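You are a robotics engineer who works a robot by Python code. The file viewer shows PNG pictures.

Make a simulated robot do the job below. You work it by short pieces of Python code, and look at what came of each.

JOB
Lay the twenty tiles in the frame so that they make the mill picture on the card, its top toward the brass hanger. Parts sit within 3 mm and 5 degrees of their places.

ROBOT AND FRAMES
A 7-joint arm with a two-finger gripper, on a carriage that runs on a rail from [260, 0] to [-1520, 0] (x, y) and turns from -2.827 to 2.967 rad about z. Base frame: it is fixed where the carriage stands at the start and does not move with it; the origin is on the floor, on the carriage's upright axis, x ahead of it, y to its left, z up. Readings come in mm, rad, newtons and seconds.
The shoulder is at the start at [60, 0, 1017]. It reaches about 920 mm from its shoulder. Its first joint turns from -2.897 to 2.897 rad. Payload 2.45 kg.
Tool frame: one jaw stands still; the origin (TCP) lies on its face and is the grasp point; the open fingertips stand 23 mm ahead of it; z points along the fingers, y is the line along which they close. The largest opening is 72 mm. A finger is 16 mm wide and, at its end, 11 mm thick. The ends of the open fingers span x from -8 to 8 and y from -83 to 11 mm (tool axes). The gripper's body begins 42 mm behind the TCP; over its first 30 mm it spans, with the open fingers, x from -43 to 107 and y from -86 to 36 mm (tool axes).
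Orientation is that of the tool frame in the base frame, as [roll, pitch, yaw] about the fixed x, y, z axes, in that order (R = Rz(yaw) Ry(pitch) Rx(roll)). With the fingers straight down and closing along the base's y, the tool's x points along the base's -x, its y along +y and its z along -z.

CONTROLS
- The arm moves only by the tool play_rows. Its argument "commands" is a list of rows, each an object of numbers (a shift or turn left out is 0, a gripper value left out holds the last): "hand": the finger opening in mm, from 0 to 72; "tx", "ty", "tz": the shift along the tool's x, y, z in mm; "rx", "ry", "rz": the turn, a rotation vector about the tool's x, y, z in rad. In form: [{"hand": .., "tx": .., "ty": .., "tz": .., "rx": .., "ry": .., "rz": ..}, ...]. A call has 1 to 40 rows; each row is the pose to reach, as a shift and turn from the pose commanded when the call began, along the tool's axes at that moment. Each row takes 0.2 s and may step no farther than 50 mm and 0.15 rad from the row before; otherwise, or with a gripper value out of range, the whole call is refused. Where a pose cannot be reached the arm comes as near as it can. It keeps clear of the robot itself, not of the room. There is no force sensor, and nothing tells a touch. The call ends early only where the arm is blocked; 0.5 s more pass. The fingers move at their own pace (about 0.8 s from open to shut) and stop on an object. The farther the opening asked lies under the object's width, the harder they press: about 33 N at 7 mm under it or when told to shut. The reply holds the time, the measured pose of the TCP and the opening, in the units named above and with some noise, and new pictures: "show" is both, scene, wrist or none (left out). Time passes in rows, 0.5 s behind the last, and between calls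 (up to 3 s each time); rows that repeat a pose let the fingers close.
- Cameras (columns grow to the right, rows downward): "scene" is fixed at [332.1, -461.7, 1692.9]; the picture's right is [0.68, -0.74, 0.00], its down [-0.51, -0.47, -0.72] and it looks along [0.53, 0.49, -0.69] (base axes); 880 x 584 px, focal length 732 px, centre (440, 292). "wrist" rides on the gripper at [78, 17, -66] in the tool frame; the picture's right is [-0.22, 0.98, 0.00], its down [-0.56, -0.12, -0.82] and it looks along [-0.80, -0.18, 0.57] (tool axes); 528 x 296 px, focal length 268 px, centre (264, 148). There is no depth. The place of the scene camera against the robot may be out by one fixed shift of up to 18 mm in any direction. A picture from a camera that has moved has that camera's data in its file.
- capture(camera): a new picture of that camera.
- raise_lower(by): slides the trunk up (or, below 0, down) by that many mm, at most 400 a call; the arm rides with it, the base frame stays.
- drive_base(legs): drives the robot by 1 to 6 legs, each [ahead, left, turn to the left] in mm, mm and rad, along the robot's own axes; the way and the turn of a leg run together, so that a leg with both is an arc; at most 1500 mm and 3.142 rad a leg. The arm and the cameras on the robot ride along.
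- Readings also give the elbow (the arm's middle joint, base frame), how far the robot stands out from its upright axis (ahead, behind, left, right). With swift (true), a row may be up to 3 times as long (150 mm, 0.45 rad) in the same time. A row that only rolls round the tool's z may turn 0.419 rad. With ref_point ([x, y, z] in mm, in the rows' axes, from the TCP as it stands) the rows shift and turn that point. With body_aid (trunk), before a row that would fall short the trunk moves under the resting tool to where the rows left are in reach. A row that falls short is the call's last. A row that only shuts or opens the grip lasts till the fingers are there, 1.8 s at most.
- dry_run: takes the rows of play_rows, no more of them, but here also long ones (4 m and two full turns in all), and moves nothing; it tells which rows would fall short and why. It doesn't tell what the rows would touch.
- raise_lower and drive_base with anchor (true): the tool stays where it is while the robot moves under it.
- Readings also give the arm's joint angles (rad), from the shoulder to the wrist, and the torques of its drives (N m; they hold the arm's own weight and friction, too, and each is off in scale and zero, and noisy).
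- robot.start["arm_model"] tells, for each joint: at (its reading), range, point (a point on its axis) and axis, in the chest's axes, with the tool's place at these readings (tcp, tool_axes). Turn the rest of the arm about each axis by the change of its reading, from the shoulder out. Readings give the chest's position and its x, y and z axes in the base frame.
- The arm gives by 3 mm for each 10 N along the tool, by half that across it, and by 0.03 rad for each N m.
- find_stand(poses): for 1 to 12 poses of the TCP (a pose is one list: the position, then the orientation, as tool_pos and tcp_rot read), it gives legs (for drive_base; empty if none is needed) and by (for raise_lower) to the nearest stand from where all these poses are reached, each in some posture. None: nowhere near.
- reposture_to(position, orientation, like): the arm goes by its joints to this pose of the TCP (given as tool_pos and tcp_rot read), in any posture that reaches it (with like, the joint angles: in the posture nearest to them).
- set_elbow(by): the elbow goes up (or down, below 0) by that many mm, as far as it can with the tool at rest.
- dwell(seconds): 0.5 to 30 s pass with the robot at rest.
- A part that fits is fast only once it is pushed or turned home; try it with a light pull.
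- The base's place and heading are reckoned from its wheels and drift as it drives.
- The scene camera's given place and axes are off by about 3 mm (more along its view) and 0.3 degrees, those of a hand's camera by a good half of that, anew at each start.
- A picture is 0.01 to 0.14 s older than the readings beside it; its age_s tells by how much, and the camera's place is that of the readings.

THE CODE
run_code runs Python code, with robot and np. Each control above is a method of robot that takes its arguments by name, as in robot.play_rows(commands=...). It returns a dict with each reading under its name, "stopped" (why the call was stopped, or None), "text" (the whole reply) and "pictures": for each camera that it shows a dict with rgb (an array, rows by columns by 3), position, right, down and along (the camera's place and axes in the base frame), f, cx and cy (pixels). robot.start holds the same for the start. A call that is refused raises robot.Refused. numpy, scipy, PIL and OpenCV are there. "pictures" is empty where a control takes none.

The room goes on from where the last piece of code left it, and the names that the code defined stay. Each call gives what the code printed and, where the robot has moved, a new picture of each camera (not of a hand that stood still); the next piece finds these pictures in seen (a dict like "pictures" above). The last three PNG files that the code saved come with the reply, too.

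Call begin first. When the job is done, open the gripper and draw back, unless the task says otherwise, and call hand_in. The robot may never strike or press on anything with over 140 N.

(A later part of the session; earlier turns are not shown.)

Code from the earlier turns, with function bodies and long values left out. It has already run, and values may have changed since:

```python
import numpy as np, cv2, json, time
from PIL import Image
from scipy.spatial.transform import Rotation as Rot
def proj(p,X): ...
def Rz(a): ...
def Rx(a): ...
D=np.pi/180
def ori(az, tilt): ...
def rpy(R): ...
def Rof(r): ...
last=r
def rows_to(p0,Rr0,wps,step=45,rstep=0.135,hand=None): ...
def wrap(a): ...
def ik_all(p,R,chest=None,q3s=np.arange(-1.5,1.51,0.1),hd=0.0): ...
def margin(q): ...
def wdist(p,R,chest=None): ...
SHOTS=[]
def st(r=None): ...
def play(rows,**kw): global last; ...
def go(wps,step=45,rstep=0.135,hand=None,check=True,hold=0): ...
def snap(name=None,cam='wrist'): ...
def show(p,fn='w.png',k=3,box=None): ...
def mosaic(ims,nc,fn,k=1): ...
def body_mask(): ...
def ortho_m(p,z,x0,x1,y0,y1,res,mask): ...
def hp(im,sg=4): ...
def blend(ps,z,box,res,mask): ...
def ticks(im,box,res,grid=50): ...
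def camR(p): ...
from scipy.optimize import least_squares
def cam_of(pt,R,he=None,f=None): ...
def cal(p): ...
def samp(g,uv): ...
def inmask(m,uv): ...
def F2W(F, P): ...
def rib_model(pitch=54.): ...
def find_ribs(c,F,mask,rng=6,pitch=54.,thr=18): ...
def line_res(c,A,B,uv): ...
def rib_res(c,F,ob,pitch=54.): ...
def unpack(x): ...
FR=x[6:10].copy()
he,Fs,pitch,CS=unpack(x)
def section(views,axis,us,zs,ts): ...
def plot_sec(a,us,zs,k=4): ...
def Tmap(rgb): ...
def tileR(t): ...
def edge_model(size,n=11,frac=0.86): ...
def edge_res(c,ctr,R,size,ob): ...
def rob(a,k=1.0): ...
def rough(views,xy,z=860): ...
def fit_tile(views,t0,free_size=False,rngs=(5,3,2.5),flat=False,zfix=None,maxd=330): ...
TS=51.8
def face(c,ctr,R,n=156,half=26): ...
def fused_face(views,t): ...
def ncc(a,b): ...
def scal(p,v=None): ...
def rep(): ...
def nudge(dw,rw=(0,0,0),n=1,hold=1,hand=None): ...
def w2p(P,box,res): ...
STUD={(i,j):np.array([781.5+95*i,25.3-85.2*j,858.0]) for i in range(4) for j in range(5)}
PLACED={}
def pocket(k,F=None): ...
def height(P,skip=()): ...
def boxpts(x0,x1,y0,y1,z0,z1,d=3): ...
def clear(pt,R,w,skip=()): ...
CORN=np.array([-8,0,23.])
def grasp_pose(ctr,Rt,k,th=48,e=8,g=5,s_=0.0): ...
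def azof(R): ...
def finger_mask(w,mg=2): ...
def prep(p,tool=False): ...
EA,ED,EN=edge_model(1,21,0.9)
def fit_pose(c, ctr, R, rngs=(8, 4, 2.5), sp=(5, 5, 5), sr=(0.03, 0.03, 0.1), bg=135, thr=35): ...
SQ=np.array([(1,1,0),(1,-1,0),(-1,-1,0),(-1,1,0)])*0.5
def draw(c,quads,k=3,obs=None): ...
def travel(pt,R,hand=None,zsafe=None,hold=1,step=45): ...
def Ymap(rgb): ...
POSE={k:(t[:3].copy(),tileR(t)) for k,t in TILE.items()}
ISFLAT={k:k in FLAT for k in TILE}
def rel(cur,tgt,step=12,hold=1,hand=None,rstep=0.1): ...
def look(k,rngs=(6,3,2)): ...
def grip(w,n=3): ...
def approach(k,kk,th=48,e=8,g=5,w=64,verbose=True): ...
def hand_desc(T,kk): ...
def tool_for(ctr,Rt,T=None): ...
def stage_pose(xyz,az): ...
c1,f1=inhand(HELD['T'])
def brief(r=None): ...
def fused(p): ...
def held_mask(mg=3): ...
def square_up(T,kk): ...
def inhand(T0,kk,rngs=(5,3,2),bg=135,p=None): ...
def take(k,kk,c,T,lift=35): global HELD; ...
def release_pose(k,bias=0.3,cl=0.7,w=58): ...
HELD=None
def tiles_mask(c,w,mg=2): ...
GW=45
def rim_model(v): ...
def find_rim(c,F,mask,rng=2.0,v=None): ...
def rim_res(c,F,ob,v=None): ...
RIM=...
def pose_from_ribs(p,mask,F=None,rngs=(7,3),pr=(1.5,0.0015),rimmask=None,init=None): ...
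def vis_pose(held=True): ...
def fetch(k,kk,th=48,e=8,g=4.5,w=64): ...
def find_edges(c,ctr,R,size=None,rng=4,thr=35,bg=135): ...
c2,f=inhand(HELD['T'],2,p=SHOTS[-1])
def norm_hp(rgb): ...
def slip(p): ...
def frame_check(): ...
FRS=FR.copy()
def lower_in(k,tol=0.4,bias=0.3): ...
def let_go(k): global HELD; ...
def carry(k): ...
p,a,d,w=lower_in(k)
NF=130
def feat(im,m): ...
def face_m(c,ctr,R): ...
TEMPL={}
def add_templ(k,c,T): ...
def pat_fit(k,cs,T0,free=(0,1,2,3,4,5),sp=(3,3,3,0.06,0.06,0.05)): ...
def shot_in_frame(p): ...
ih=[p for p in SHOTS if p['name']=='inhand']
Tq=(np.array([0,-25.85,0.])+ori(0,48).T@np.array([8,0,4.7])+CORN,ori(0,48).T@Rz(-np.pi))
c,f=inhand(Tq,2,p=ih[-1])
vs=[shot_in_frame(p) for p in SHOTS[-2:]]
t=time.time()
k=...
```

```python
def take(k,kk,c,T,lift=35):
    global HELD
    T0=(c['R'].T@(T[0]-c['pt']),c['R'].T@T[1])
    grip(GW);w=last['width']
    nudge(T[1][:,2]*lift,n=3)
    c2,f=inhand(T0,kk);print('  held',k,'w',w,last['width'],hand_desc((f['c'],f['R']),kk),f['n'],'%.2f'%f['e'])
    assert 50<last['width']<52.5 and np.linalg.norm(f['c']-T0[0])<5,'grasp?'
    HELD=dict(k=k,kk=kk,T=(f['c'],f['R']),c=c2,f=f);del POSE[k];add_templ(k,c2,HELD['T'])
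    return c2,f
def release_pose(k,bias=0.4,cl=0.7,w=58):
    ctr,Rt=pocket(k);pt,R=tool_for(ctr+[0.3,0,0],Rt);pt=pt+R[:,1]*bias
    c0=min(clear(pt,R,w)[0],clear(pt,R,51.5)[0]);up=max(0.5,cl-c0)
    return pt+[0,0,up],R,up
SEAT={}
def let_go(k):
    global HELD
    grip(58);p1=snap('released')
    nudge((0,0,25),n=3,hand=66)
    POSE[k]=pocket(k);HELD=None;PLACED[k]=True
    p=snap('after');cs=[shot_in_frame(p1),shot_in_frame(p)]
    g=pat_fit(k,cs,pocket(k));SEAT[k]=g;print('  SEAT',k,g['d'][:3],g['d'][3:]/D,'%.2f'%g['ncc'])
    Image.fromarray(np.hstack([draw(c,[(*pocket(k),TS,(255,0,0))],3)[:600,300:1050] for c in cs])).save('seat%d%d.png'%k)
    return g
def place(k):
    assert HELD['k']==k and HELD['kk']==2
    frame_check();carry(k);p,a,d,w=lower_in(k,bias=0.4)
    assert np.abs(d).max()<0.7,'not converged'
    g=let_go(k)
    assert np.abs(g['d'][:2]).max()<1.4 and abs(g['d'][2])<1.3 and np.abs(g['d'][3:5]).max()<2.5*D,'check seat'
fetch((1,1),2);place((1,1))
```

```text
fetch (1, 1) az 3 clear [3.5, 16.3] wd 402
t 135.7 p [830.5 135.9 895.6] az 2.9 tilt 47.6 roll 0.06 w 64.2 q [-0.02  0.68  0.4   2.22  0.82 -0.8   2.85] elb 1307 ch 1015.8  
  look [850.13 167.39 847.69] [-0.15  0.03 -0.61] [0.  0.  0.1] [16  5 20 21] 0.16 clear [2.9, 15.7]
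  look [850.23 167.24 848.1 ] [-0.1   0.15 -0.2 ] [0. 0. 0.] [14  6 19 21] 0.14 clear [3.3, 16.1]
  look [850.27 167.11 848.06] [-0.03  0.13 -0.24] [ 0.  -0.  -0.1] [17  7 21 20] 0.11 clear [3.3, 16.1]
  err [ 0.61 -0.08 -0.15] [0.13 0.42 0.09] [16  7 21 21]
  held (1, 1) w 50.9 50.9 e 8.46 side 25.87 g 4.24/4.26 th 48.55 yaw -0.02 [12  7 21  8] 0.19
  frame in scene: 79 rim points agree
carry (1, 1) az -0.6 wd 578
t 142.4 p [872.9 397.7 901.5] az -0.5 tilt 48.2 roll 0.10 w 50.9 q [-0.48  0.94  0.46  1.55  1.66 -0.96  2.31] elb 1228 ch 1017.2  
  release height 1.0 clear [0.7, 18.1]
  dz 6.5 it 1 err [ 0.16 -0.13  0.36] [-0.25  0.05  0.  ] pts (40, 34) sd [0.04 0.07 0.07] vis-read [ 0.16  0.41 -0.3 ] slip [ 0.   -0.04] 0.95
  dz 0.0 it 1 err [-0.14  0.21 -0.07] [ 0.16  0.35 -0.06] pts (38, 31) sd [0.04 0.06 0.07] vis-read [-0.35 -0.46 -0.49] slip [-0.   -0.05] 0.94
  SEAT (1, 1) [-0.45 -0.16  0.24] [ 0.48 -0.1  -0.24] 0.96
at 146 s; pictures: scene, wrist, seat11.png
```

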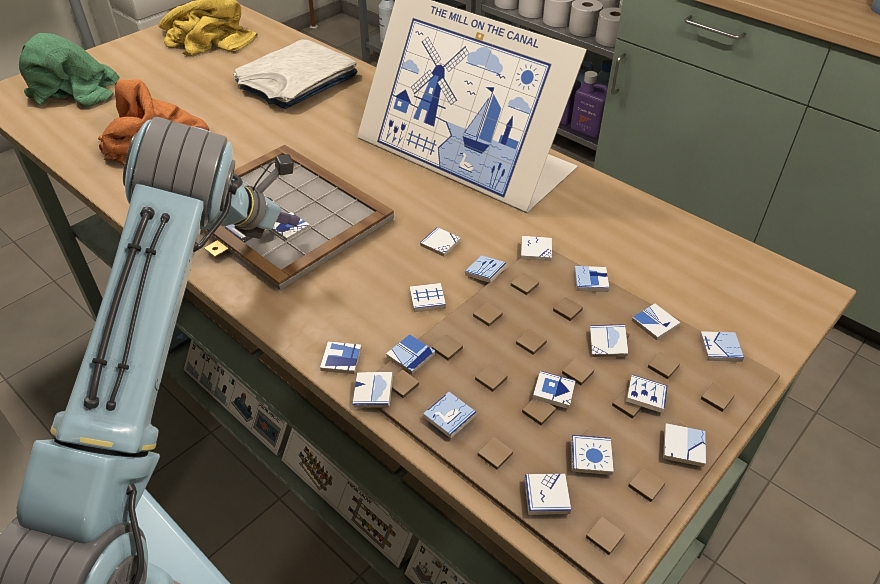

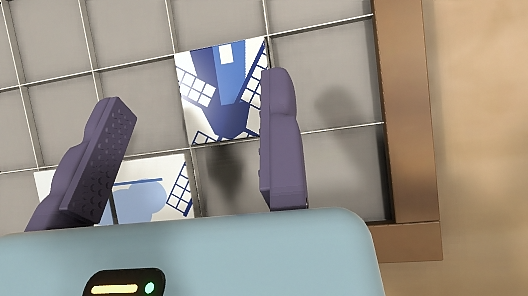

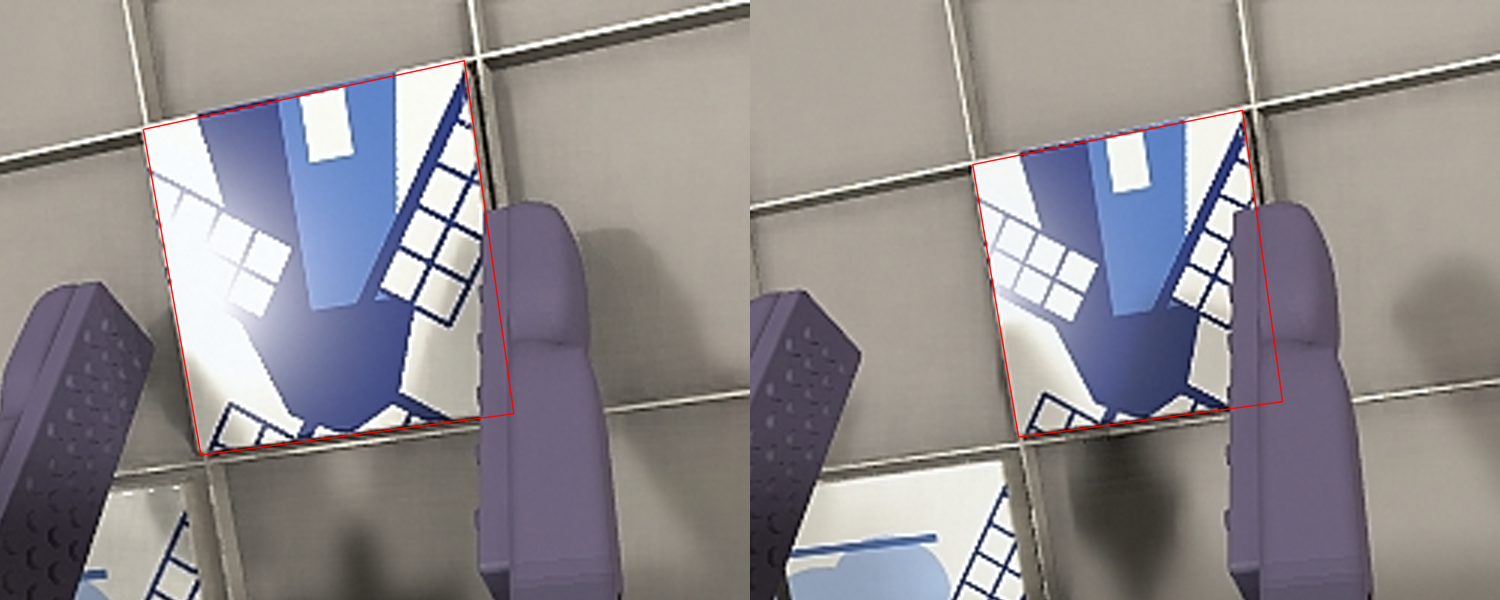

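```python
def release_pose(k,bias=0.4,cl=0.7,w=58):
    ctr,Rt=pocket(k);pt,R=tool_for(ctr+[0.15,0,0],Rt);pt=pt+R[:,1]*bias
    c0=min(clear(pt,R,w)[0],clear(pt,R,51.5)[0]);up=max(0.5,cl-c0)
    return pt+[0,0,up],R,up
fetch((2,2),2);place((2,2))
def table():
    for k in POSE:
        if k in PLACED: continue
        o=[]
        for kk in range(4):
            pt,R=grasp_pose(*POSE[k],kk,48,8,4.5,3)
            if abs(azof(R))<112: o.append('kk%d az%4.0f wd%4.0f %s'%(kk,azof(R),wdist(pt,R),clear(pt,R,62,skip=(k,))))
        print(k,POSE[k][0].round(0),' | '.join(o))
table()
```

```text
fetch (2, 2) az -61 clear [3.4, 15.8] wd 575
t 150.4 p [ 919.7 -319.   912.2] az -61.4 tilt 47.9 roll 0.18 w 64.4 q [ 0.41  0.86  0.09  1.56  1.74 -0.65  2.21] elb 1257 ch 1017.4  
  look [ 955.73 -323.8   865.92] [-0.17  0.73  0.02] [ 0. -0. -0.] [17  6 21 21] 0.13 clear [3.4, 15.7]
  look [ 955.64 -324.05  865.92] [-0.17  0.2   0.02] [ 0.  -0.  -0.1] [18  7 21 21] 0.10 clear [3.4, 13.7]
  look [ 956.32 -324.2   865.78] [-0.46 -0.53 -0.12] [0.  0.  0.1] [19  8 21 21] 0.11 clear [3.3, 13.5]
  err [-0.63  0.96  0.04] [ 0.   -0.17  0.11] [18  8 21 21]
  held (2, 2) w 50.7 50.7 e 7.09 side 25.91 g 4.24/4.12 th 47.37 yaw -0.35 [18  8 21  8] 0.26
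  frame in scene: 194 rim points agree
carry (2, 2) az -0.9 wd 659
t 159.5 p [926.6 451.1 897.8] az -0.8 tilt 47.7 roll 0.06 w 50.7 q [-0.54  1.11  0.47  1.15  1.85 -0.99  2.  ] elb 1168 ch 1017.5  
  release height 1.0 clear [0.7, 18.3]
  dz 6.5 it 4 err [ 0.43  0.53 -0.4 ] [-0.12 -0.08 -0.11] pts (76, 6) sd [0.03 0.03 0.03] vis-read [ 0.45 -0.07 -0.68] slip [ 0.   -0.05] 0.90
  dz 0.0 it 4 err [-0.02  0.13 -0.07] [ 0.27 -0.09  0.16] pts (71, 0) sd [0.03 0.03 0.03] vis-read [ 0.72 -0.28 -0.07] slip [-0.   -0.04] 0.90
  SEAT (2, 2) [-0.35  0.5   0.12] [ 0.93  1.48 -0.3 ] 0.79
(1, 2) [1150.   67.  858.] kk2 az -53 wd 737 [3.4, 20.6] | kk3 az  37 wd 727 [3.4, 16.2]
(2, 4) [1150.  -46.  858.] kk0 az -50 wd 714 [3.4, 16.2] | kk1 az  40 wd 751 [3.4, 16.2]
(1, 3) [1136. -175.  858.] kk0 az-101 wd 820 [3.4, 24.2] | kk1 az -11 wd 684 [3.4, 6.6] | kk2 az  79 wd 882 [3.4, 16.2]
(0, 1) [1059.  209.  848.] kk0 az  98 wd 793 [3.5, 15.3] | kk2 az -82 wd 780 [3.5, 24.3] | kk3 az   8 wd 614 [3.5, 22.2]
(3, 4) [1054.  102.  852.] kk0 az   7 wd 594 [0.1, 14.1] | kk1 az  97 wd 787 [7.6, 24.3] | kk3 az -83 wd 744 [4.7, 4.0]
(1, 0) [1045. -147.  864.] kk0 az -51 wd 584 [1.5, 4.6] | kk1 az  38 wd 655 [2.5, -0.6]
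(3, 1) [941. 129. 848.] kk0 az  52 wd 552 [3.5, 10.6] | kk3 az -38 wd 524 [3.5, 24.3]
(2, 0) [ 916. -141.  863.] kk0 az -65 wd 528 [2.8, 24.4] | kk1 az  25 wd 545 [6.9, 20.2]
(0, 4) [ 860. -241.  866.] kk2 az -53 wd 447 [3.4, 16.3] | kk3 az  37 wd 565 [11.4, 16.3]
(2, 3) [829.  59. 858.] kk0 az  92 wd 554 [0.7, 16.2] | kk2 az -88 wd 522 [3.4, 25.9] | kk3 az   2 wd 359 [3.4, 11.8]
(3, 3) [782. -62. 866.] kk0 az  89 wd 537 [11.4, 24.2] | kk2 az -91 wd 447 [11.4, 19.1] | kk3 az  -1 wd 322 [11.4, 49.7]
(0, 0) [ 775. -233.  866.] kk2 az -46 wd 358 [11.4, 32.0] | kk3 az  44 wd 514 [11.4, 30.1]
(2, 1) [759. 137. 848.] kk0 az -54 wd 410 [3.5, 24.3] | kk1 az  36 wd 335 [3.5, 7.2]
(1, 4) [743.  50. 861.] kk0 az -51 wd 317 [6.5, 25.9] | kk1 az  37 wd 301 [6.5, 26.6]
(3, 2) [1158. -275.  858.] kk0 az  41 wd 842 [3.4, 16.2] | kk3 az -49 wd 739 [3.4, 16.2]
(3, 0) [ 999. -241.  863.] kk1 az -66 wd 634 [0.6, 16.0] | kk2 az  23 wd 669 [5.1, 33.5]
at 167 s; pictures: scene, wrist, seat22.png
```

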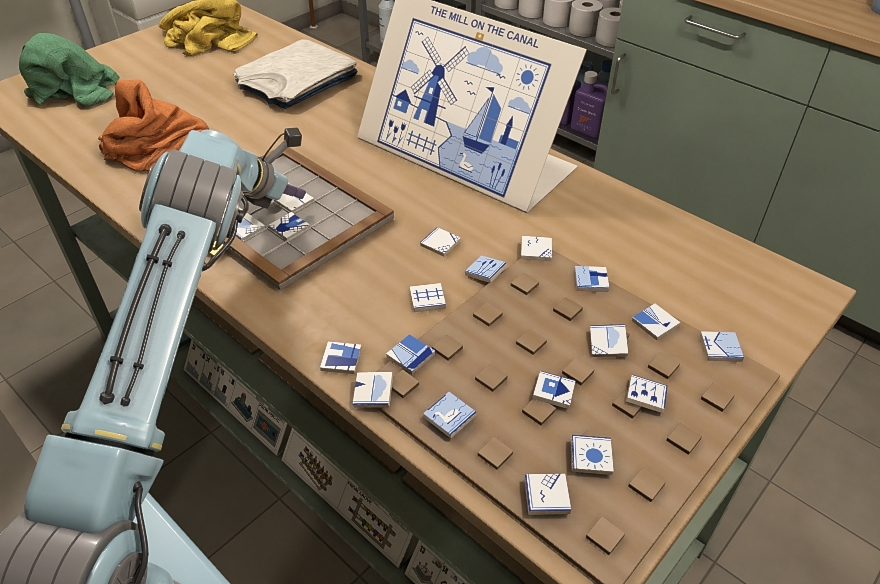

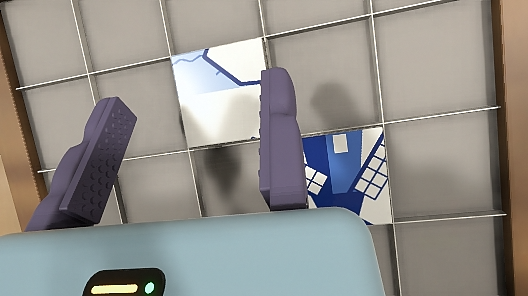

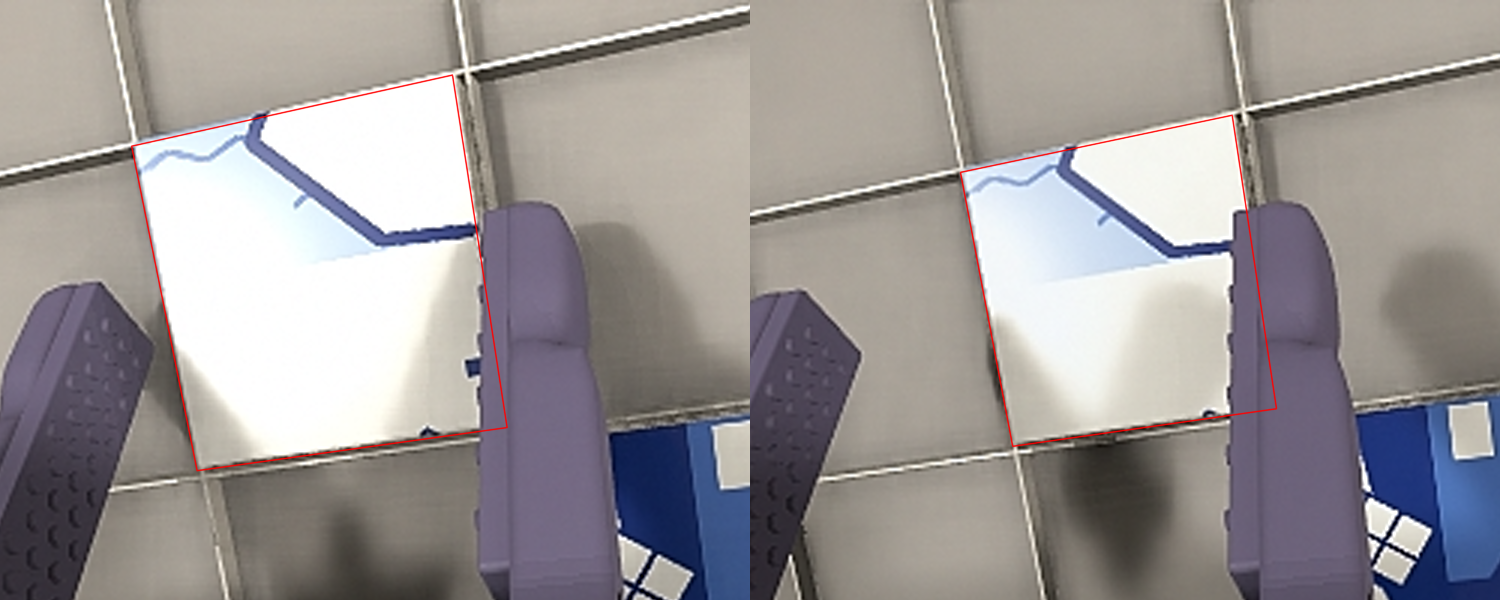

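```python
def stage(az,stud=(1,0),xyz=None):
    global HELD
    k=HELD['k'];tg=stage_pose(STUD[stud] if xyz is None else xyz,az);pt,R=tool_for(*tg);cl=clear(pt,R,62);print('stage',k,'az',az,'clear',cl);assert min(cl)>1.5
    travel(pt+[0,0,18],R);brief()
    for dz in (5,1.0):
        p=snap();rel(fused(p),(pt+[0,0,dz],R),step=8)
    p=snap();sl,q_=slip(p);pa=fused(p);print('  above',pa[0]-pt,'slip',sl,'%.2f'%q_)
    grip(62)
    Rw=pa[1]@HELD['T'][1];POSE[k]=(np.r_[(pa[0]+pa[1]@HELD['T'][0])[:2],tg[0][2]],Rz(np.arctan2(Rw[1,0],Rw[0,0])));ISFLAT[k]=True;HELD=None
    nudge((0,0,25),n=2);look(k)
fetch((2,3),2);place((2,3))
fetch((2,1),1,th=44);stage(-60);fetch((2,1),2);place((2,1))
```

```text
fetch (2, 3) az -88 clear [3.4, 25.9] wd 522
t 170.0 p [798.5  79.8 903.9] az -88.1 tilt 47.8 roll -0.41 w 64.1 q [-0.38  0.79  0.05  1.79  2.64 -1.38  2.98] elb 1276 ch 1018.7  
  look [828.88  58.84 857.19] [ 0.31  0.27 -0.71] [-0.  -0.   0.2] [17  6 19 21] 0.25 clear [2.7, 25.2]
  look [829.39  58.54 856.75] [-0.32 -0.51 -1.15] [-0.   0.  -0.3] [17  5 20 21] 0.39 clear [2.2, 24.8]
Traceback (most recent call last):
  File "code41", line 12, in <module>
    fetch((2,3),2);place((2,3))
    ~~~~~^^^^^^^^^
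  File "code36", line 55, in fetch
    c,T=approach(k,kk,th,e,g,w);return take(k,kk,c,T)
        ~~~~~~~~^^^^^^^^^^^^^^^
  File "code30", line 20, in approach
    c,f,T=look(k);pt,R=grasp_pose(*T,kk,th,e,g,s_)
          ~~~~^^^
  File "code30", line 11, in look
    assert f is not None and (f['n']>3).sum()>=3 and f['n'].sum()>25 and f['e']<0.4,f
           ^^^^^^^^^^^^^^^^^^^^^^^^^^^^^^^^^^^^^^^^^^^^^^^^^^^^^^^^^^^^^^^^^^^^^^^^
AssertionError: {'c': array([828.99,  58.28, 856.9 ]), 'R': array([[-0.03, -1.  , -0.  ],
       [ 1.  , -0.03,  0.  ],
       [-0.  , -0.  ,  1.  ]]), 'd': array([-0.25,  0.41, -1.  , -0.  ,  0.  , -0.  ]), 'n': array([18,  6, 19, 21]), 'e': 0.4476957862538311, 'ob': array([[  0.  , 166.98, 152.16],
       [  1.  , 171.41, 151.57],
       [  2.  , 175.79, 150.3 ],
       [  3.  , 180.31, 149.95],
       [  4.  , 184.89, 149.88],
       [  5.  , 189.51, 149.81],
       [  6.  , 194.05, 148.92],
       [  7.  , 198.64, 148.18],
       [  8.  , 203.32, 147.91],
       [  9.  , 207.94, 146.96],
       [ 10.  , 212.72, 146.93],
       [ 11.  , 217.4 , 145.96],
       [ 12.  , 222.11, 145.  ],
       [ 13.  , 226.88, 144.2 ],
       [ 14.  , 231.73, 143.73],
       [ 15.  , 236.57, 143.01],
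       [ 16.  , 241.52, 142.87],
       [ 17.  , 246.38, 141.72],
       [ 18.  , 251.32, 141.  ],
       [ 34.  , 254.96,  65.06],
       [ 35.  , 254.31,  59.58],
       [ 36.  , 254.91,  53.89],
       [ 37.  , 254.02,  48.39],
       [ 38.  , 253.63,  42.8 ],
       [ 39.  , 253.22,  37.18],
       [ 40.  , 251.72,  31.7 ],
       [ 41.  , 251.08,  26.06],
       [ 42.  , 244.01,  20.01],
       [ 43.  , 239.01,  22.12],
       [ 44.  , 233.9 ,  23.57],
       [ 45.  , 228.74,  24.55],
       [ 46.  , 223.67,  25.81],
       [ 47.  , 218.6 ,  26.89],
       [ 48.  , 213.55,  27.89],
       [ 49.  , 208.55,  28.97],
       [ 50.  , 203.58,  29.97],
       [ 51.  , 198.65,  31.02],
       [ 52.  , 193.75,  32.07],
       [ 53.  , 188.9 ,  33.13],
       [ 54.  , 184.08,  34.24],
       [ 55.  , 179.27,  35.18],
       [ 56.  , 174.28,  35.13],
       [ 57.  , 169.54,  36.11],
       [ 58.  , 164.87,  37.24],
       [ 59.  , 160.19,  38.18],
       [ 60.  , 155.55,  39.19],
       [ 61.  , 150.88,  39.88],
       [ 62.  , 146.35,  41.07],
       [ 63.  , 142.04,  48.52],
       [ 64.  , 143.18,  53.65],
       [ 65.  , 144.06,  58.8 ],
       [ 66.  , 145.  ,  63.91],
       [ 67.  , 146.12,  68.97],
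       [ 68.  , 147.11,  74.04],
       [ 69.  , 148.17,  79.06],
       [ 70.  , 149.2 ,  84.08],
       [ 71.  , 150.33,  89.05],
       [ 72.  , 151.31,  94.02],
       [ 73.  , 151.98,  99.04],
       [ 74.  , 153.19, 103.93],
       [ 75.  , 154.08, 108.86],
       [ 76.  , 155.01, 113.76],
       [ 77.  , 155.91, 118.64],
       [ 78.  , 156.81, 123.51],
       [ 79.  , 157.73, 128.35],
       [ 80.  , 158.29, 133.23],
       [ 81.  , 159.34, 138.01],
       [ 82.  , 160.36, 142.77],
       [ 83.  , 161.14, 147.55]])}
at 172 s; pictures: scene, wrist
```

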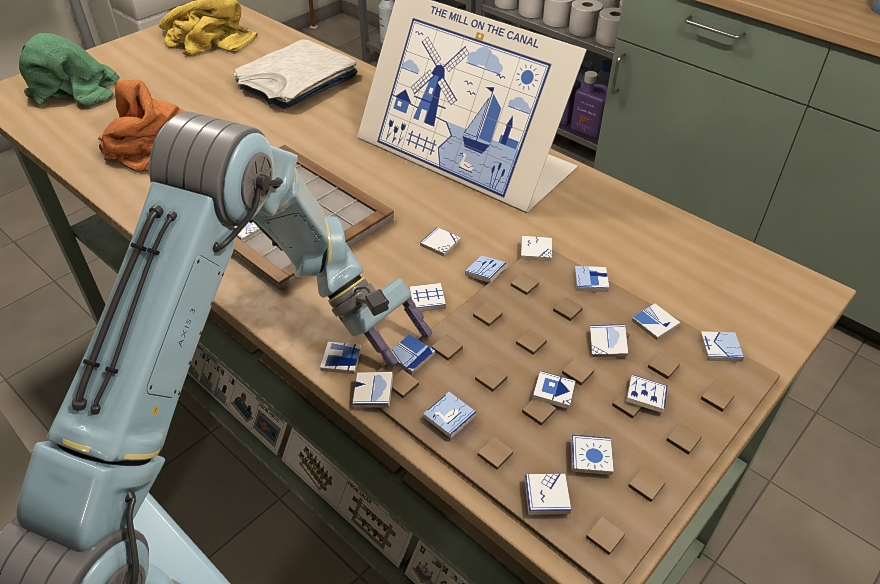

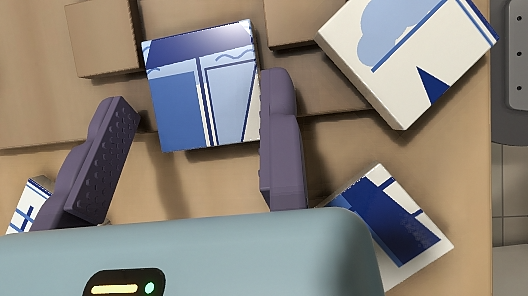

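```python
p=SHOTS[-1];c=prep(p);f=fit_pose(c,*POSE[(2,3)],(3,2),sp=(5,5,3),sr=(0.002,0.002,0.1));print(f['c'],f['e'])
Image.fromarray(draw(c,[(f['c'],f['R'],TS,(255,0,0))],8,f['ob'])[60:1300,1000:2300]).save('w.png')
print(edge_res(c,f['c'],f['R'],TS,f['ob']))
```

```text
[829.13  58.27 856.64] 0.35545799013190266
[-0.03 -0.04 -0.74 -0.52 -0.01  0.52  0.22  0.07  0.39  0.04  0.61  0.24 -0.12 -0.29 -0.15 -0.26  0.24 -0.33 -0.37 -1.39 -1.33  0.17  0.03 -1.04  0.76  0.14
  0.26  1.31  0.2  -0.11 -0.01 -0.19 -0.21 -0.15 -0.18 -0.14 -0.15 -0.17 -0.21 -0.3  -0.25  0.83  0.85  0.7   0.74  0.68  1.04  0.75  0.55  0.36  0.44  0.48
  0.29  0.26  0.15 -0.01 -0.05 -0.25  0.02 -0.28 -0.07 -0.25 -0.23 -0.05 -0.22  0.16  0.01 -0.05 -0.02]
at 172 s; pictures: w.png
```

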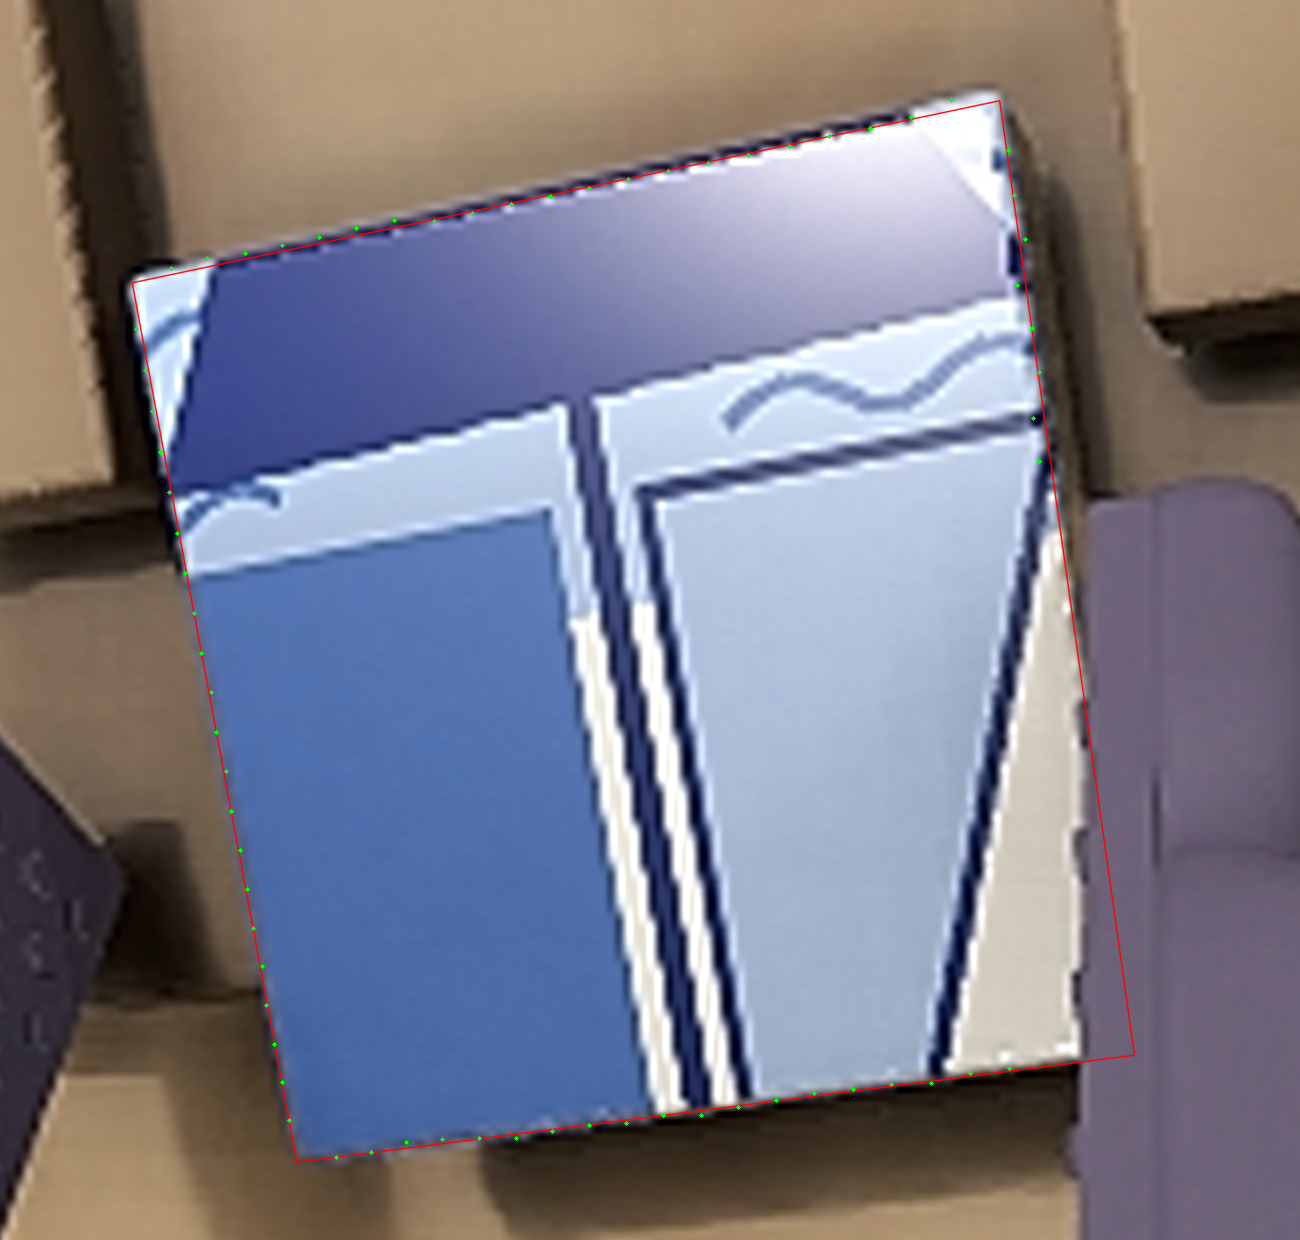

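```python
SCL=1.0
def look(k,rngs=(6,3,2)):
    global SCL
    p=snap('look');c=prep(p);ctr,R=POSE[k]
    f=fit_pose(c,ctr,R,rngs,sp=(5,5,2),sr=(0.002,0.002,0.1) if ISFLAT[k] else (0.02,0.02,0.1))
    assert f is not None and (f['n']>2).sum()>=3 and f['n'].sum()>25 and f['e']<0.6,(f and (f['n'],f['e']))
    R2=f['R'];c2=f['c'].copy();o=c['position']
    z=ctr[2]+(0.4 if ISFLAT[k] else 0.6)*(c2[2]-ctr[2]);SCL=(z-o[2])/(c2[2]-o[2]);c2=o+(c2-o)*SCL
    if ISFLAT[k]: R2=Rz(np.arctan2(R2[1,0],R2[0,0]));POSE[k]=(np.r_[c2[:2],ctr[2]],R2)
    else: POSE[k]=(c2,R2)
    return c,f,(c2,R2)
def take(k,kk,c,T,lift=35):
    global HELD
    T0=(c['R'].T@(T[0]-c['pt']),c['R'].T@T[1])
    grip(GW);w=last['width']
    nudge(T[1][:,2]*lift,n=3)
    c2,f=inhand(T0,kk);o=c2['position'];Th=(o+(f['c']-o)*SCL,f['R'])
    f2=fit_pose(c2,f['c'],f['R'],(2.5,2),sp=(4,4,3),sr=(0.05,0.05,0.05))
    print('  held',k,'w',w,last['width'],hand_desc(Th,kk),f['n'],'%.2f'%f['e'],'| free',hand_desc((o+(f2['c']-o)*SCL,f2['R']),kk),'%.2f'%f2['e'],'| before',hand_desc(T0,kk))
    assert 50<last['width']<52.5 and np.linalg.norm(f['c']-T0[0])<5,'grasp?'
    HELD=dict(k=k,kk=kk,T=Th,c=c2,f=f);del POSE[k];add_templ(k,c2,HELD['T'])
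    return c2,f
k=(2,3);nudge((0,0,10));c,T=approach(k,2);take(k,2,c,T);place(k)
fetch((2,1),1,th=44);stage(-60);fetch((2,1),2);place((2,1))
```

```text
look [829.65  57.62 856.48] [-0.93 -0.22 -1.42] [-0.   0.  -0.1] [18  6 21 21] 0.33 clear [2.3, 24.9]
  look [829.63  58.25 855.91] [ 0.52 -0.3  -1.99] [-0.   0.   0.1] [18  6 16 21] 0.26 clear [2.1, 24.6]
  look [828.49  58.84 856.73] [ 0.47  0.69 -1.17] [-0.   0.  -0.2] [19  6 20 21] 0.42 clear [2.4, 25.0]
  err [ 0.81  0.26 -1.13] [ 0.24 -0.11  0.19] [18  6 16 21]
  err [ 0.18 -0.28  0.2 ] [ 0.2  -0.13 -0.02] [18  4 18 21]
  held (2, 3) w 50.6 50.6 e 7.83 side 25.98 g 5.66/5.70 th 49.64 yaw -0.06 [14  3 15  8] 0.39 | free e 7.85 side 26.26 g 5.20/5.14 th 49.03 yaw 0.06 0.34 | before e 8.21 side 26.62 g 5.15/5.28 th 48.20 yaw 0.02
  frame in scene: 107 rim points agree
carry (2, 3) az -0.6 wd 694
t 180.2 p [927.5 508.2 902.7] az -0.4 tilt 49.8 roll -0.35 w 50.6 q [-0.65  1.21  0.47  0.89  1.93 -1.06  1.9 ] elb 1126 ch 1015.0  
  release height 6.4 clear [0.7, 19.4]
  dz 4.5 it 4 err [ 0.72  0.37 -0.23] [0.06 0.36 0.43] pts (14, 34) sd [0.16 0.14 0.33] vis-read [-0.21  0.33  0.13] slip [0.   0.15] 0.80
  dz 0.0 it 2 err [ 0.01 -0.4   0.06] [ 0.04  0.43 -0.15] pts (14, 35) sd [0.12 0.09 0.23] vis-read [ 0.14  0.05 -0.13] slip [0.   0.15] 0.81
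  SEAT (2, 3) [ 0.05 -0.73  0.88] [ 3.35  2.12 -1.  ] 0.80
Traceback (most recent call last):
  File "code43", line 24, in <module>
    k=(2,3);nudge((0,0,10));c,T=approach(k,2);take(k,2,c,T);place(k)
                                                            ~~~~~^^^
  File "code39", line 30, in place
    assert np.abs(g['d'][:2]).max()<1.4 and abs(g['d'][2])<1.3 and np.abs(g['d'][3:5]).max()<2.5*D,'check seat'
           ^^^^^^^^^^^^^^^^^^^^^^^^^^^^^^^^^^^^^^^^^^^^^^^^^^^^^^^^^^^^^^^^^^^^^^^^^^^^^^^^^^^^^^^
AssertionError: check seat
at 186 s; pictures: scene, wrist, seat23.png
```

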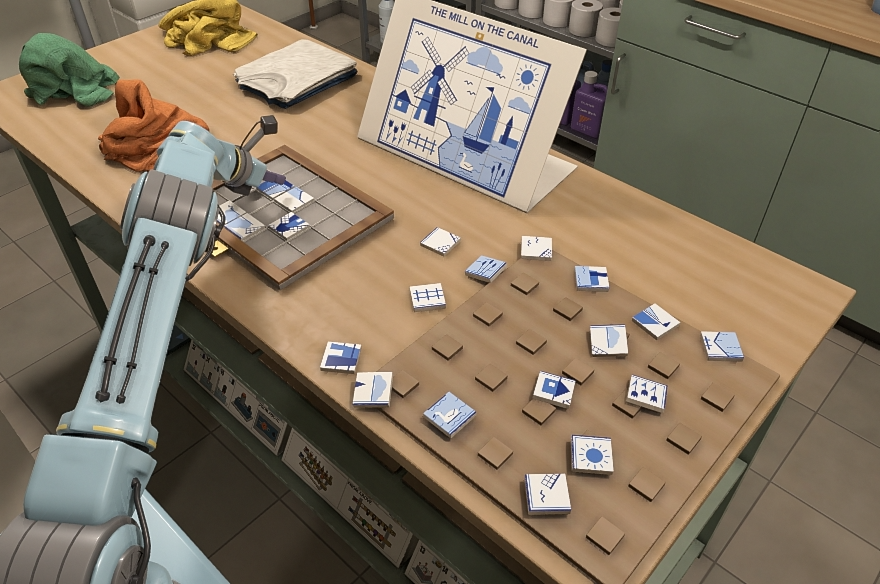

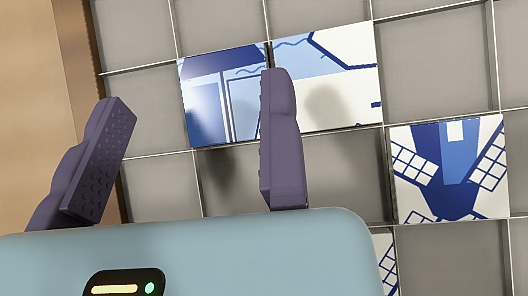

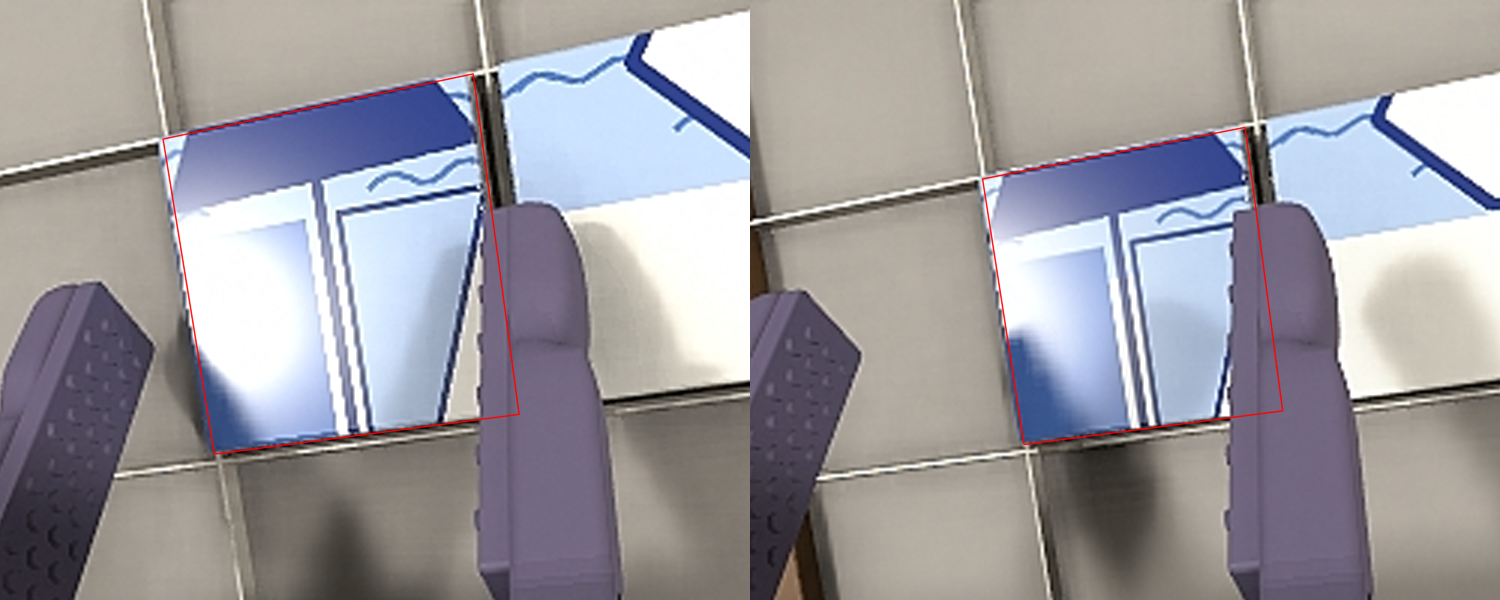

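```python
def plane_fit(cs,T0,nmin=3000):
    ctr,R=T0;mk=lambda d:(ctr+R[:,2]*d[0],R@Rot.from_rotvec([d[1],d[2],0]).as_matrix())
    ms=[face_m(c,*T0)[1] for c in cs];use=[i for i,m in enumerate(ms) if m.sum()>nmin]
    prs=[(i,j,ms[i]&ms[j]) for i in use for j in use if i<j and (ms[i]&ms[j]).sum()>nmin and np.linalg.norm(cs[i]['position']-cs[j]['position'])>30]
    if not prs: return None
    def res(d,raw=False):
        fs={i:feat(face(cs[i],*mk(d),NF,26)[0],ms[i]) for i in use}
        if raw: return np.mean([(fs[i]*fs[j])[m].sum()/np.sqrt((fs[i]**2)[m].sum()*(fs[j]**2)[m].sum()) for i,j,m in prs])
        return np.concatenate([((fs[i]-fs[j])*m)[::2,::2].ravel() for i,j,m in prs])
    z0=max(np.arange(-1,5.1,1),key=lambda z:res(np.array([z,0,0]),True))
    stp=np.array([.3,.012,.012]);jac=lambda v:np.stack([(res(v+stp*np.eye(3)[i])-res(v-stp*np.eye(3)[i]))/(2*stp[i]) for i in range(3)],1)
    so=least_squares(res,np.array([z0,0,0.]),jac=jac,x_scale=stp,max_nfev=15)
    return so.x[0],so.x[1]/D,so.x[2]/D,res(so.x,True),len(use)
cs=[shot_in_frame(SHOTS[-1])]
for P in [(930,440,925),(880,500,935),(960,400,935)]:
    go([(P,ori(0,48))],hold=1);cs.append(shot_in_frame(snap('chk')))
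for k in PLACED:
    o=plane_fit(cs,pocket(k));print(k,o and np.array(o))
mosaic([c['rgb'] for c in cs],2,'m.png',1.5)
```

```text
(0, 2) None
(0, 3) None
(1, 1) [0.81 0.27 0.05 0.97 3.  ]
(2, 2) [0.73 1.08 0.71 0.63 4.  ]
(2, 3) [0.99 0.06 0.08 0.64 4.  ]
at 189 s; pictures: scene, wrist, m.png
```

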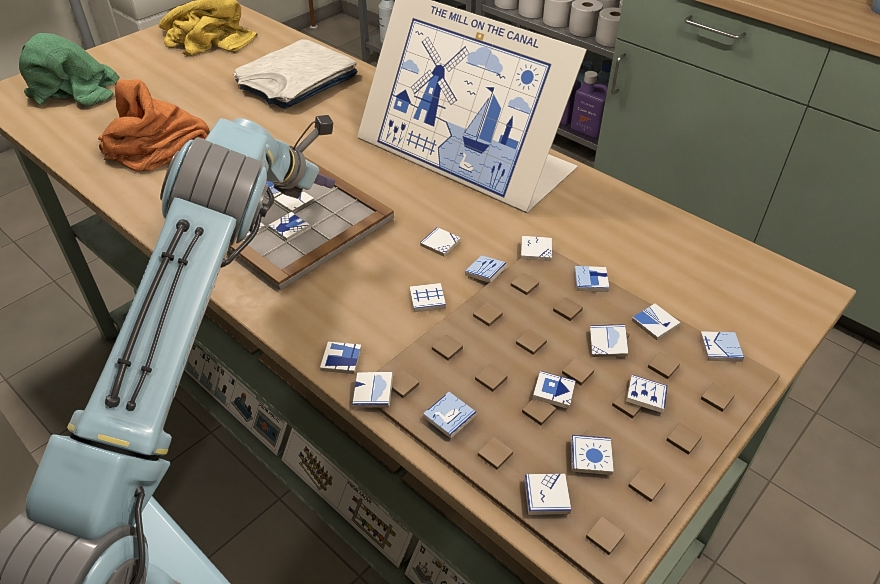

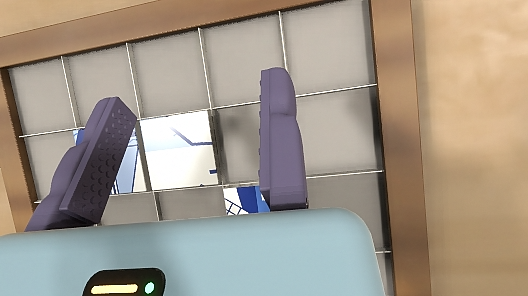

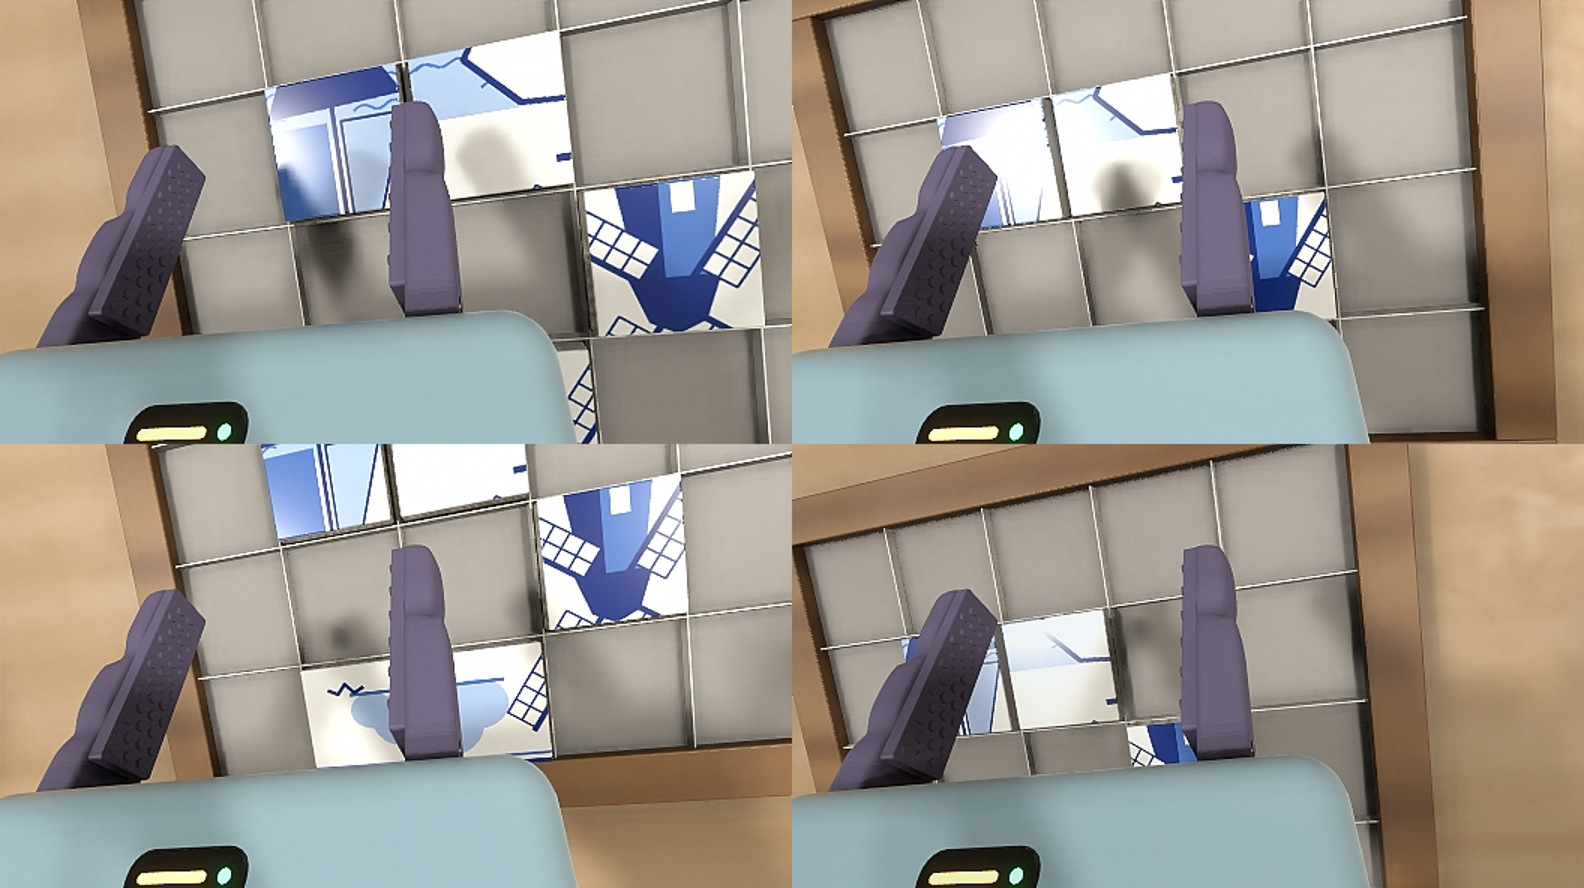

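```python
def pocket(k,F=None):
    F=FR if F is None else F
    return F2W(F,[(k[0]-1.5)*55,(k[1]-2)*55,4.4]),Rz(F[3]+np.pi)
for k in PLACED: POSE[k]=pocket(k)
def release_pose(k,bias=0.4,cl=0.9,w=58):
    ctr,Rt=pocket(k);pt,R=tool_for(ctr+[0.1,0,0],Rt);pt=pt+R[:,1]*bias
    c0=min(clear(pt,R,w)[0],clear(pt,R,51.5)[0]);up=max(0.5,cl-c0)
    return pt+[0,0,up],R,up
def place(k):
    assert HELD['k']==k and HELD['kk']==2
    frame_check();carry(k);p,a,d,w=lower_in(k,bias=0.4)
    assert np.abs(d).max()<0.7,'not converged'
    g=let_go(k)
    assert np.abs(g['d'][:2]).max()<1.3 and abs(g['d'][2])<1.3 and np.abs(g['d'][3:5]).max()<3.3*D,'check seat'
fetch((2,1),1,th=44);stage(-60);fetch((2,1),2,g=4.2);place((2,1))
```

```text
fetch (2, 1) az 36 clear [3.5, 12.1] wd 343
t 191.6 p [761.9 101.9 897. ] az 35.9 tilt 43.9 roll 0.35 w 63.9 q [ 0.62  0.78  0.89  2.4   0.37 -0.55  2.32] elb 1290 ch 1016.1  
  look [758.77 136.84 847.3 ] [-0.46 -0.09 -1.  ] [ 0.  0. -0.] [ 6 21 21 18] 0.09 clear [3.1, 11.8]
  look [759.04 136.   847.32] [ 0.64 -0.24 -0.98] [ 0.  -0.  -0.1] [ 6 21 21 18] 0.06 clear [3.1, 11.8]
  look [758.72 136.23 847.74] [-0.57 -0.09 -0.56] [-0.  0.  0.] [ 8 21 21 19] 0.06 clear [3.3, 12.4]
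  err [-0.11 -0.08  0.67] [-0.26  0.07 -0.13] [ 8 21 21 18]
  err [-0.33  0.43 -0.95] [-0.25  0.09 -0.11] [ 8 20 21 18]
  err [-0.29  0.22  0.04] [ 0.48  0.07 -0.1 ] [ 8 21 21 18]
  held (2, 1) w 50.8 50.8 e 7.90 side 25.75 g 4.65/4.66 th 43.09 yaw -0.30 [ 8 21  9 17] 0.11 | free e 8.03 side 25.73 g 4.47/4.78 th 43.51 yaw -0.53 0.07 | before e 7.98 side 26.89 g 4.58/4.97 th 43.78 yaw 0.11
stage (2, 1) az -60 clear [11.2, 38.5]
t 200.8 p [843.9  27.9 902.9] az -60.1 tilt 42.9 roll 0.15 w 50.8 q [ 0.01  0.75  0.4   1.92  2.04 -1.18  2.78] elb 1291 ch 1015.8  
  above [-0.25 -0.24  0.88] slip [ 0.   -0.03] 0.99
fetch (2, 1) az 30 clear [11.7, 24.5] wd 447
t 207.6 p [874.5  -9.5 912.2] az 29.8 tilt 47.7 roll -0.10 w 64.3 q [ 0.8   0.87  0.88  2.06  0.23 -0.22  2.15] elb 1260 ch 1017.9  
  look [877.44  25.92 866.66] [-0.09 -0.49  0.76] [0.  0.  0.1] [17  6 21 21] 0.11 clear [12.0, 22.8]
  look [877.61  25.71 866.36] [0.01 0.41 0.46] [ 0.  0. -0.] [18  7 21 18] 0.11 clear [11.9, 22.7]
  look [877.86  25.85 865.79] [-0.25  0.1  -0.11] [0. 0. 0.] [19  8 21 21] 0.07 clear [11.7, 24.4]
  err [ 0.28  0.1  -0.65] [-0.22 -0.07  0.14] [18  8 21 21]
  err [-0.46 -0.19 -0.06] [ 0.18 -0.01 -0.2 ] [18  8 21 21]
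  held (2, 1) w 50.6 50.6 e 8.07 side 25.84 g 3.89/3.90 th 47.30 yaw 0.12 [16  8 21  8] 0.06 | free e 8.04 side 25.85 g 3.85/3.86 th 47.15 yaw 0.17 0.07 | before e 7.54 side 26.48 g 4.16/4.29 th 47.90 yaw 0.20
  frame in scene: 226 rim points agree
carry (2, 1) az -0.4 wd 621
t 215.8 p [928.3 395.  902.4] az -0.6 tilt 47.0 roll -0.02 w 50.6 q [-0.49  1.    0.38  1.34  1.79 -0.84  2.06] elb 1209 ch 1017.6  
  release height 4.8 clear [0.9, 22.6]
  dz 4.5 it 2 err [-0.39  0.07 -0.3 ] [-0.01 -0.09  0.03] pts (25, 42) sd [0.04 0.07 0.07] vis-read [0.29 0.59 0.11] slip [-0.   -0.07] 0.85
  dz 0.0 it 6 err [-0.09  0.34  0.28] [ 0.05 -0.3  -0.1 ] pts (23, 41) sd [0.04 0.06 0.06] vis-read [ 0.64 -0.29  0.21] slip [-0.   -0.07] 0.85
  SEAT (2, 1) [ 0.43  0.13 -0.12] [0.27 0.47 0.1 ] 0.88
at 224 s; pictures: scene, wrist, seat21.png
```

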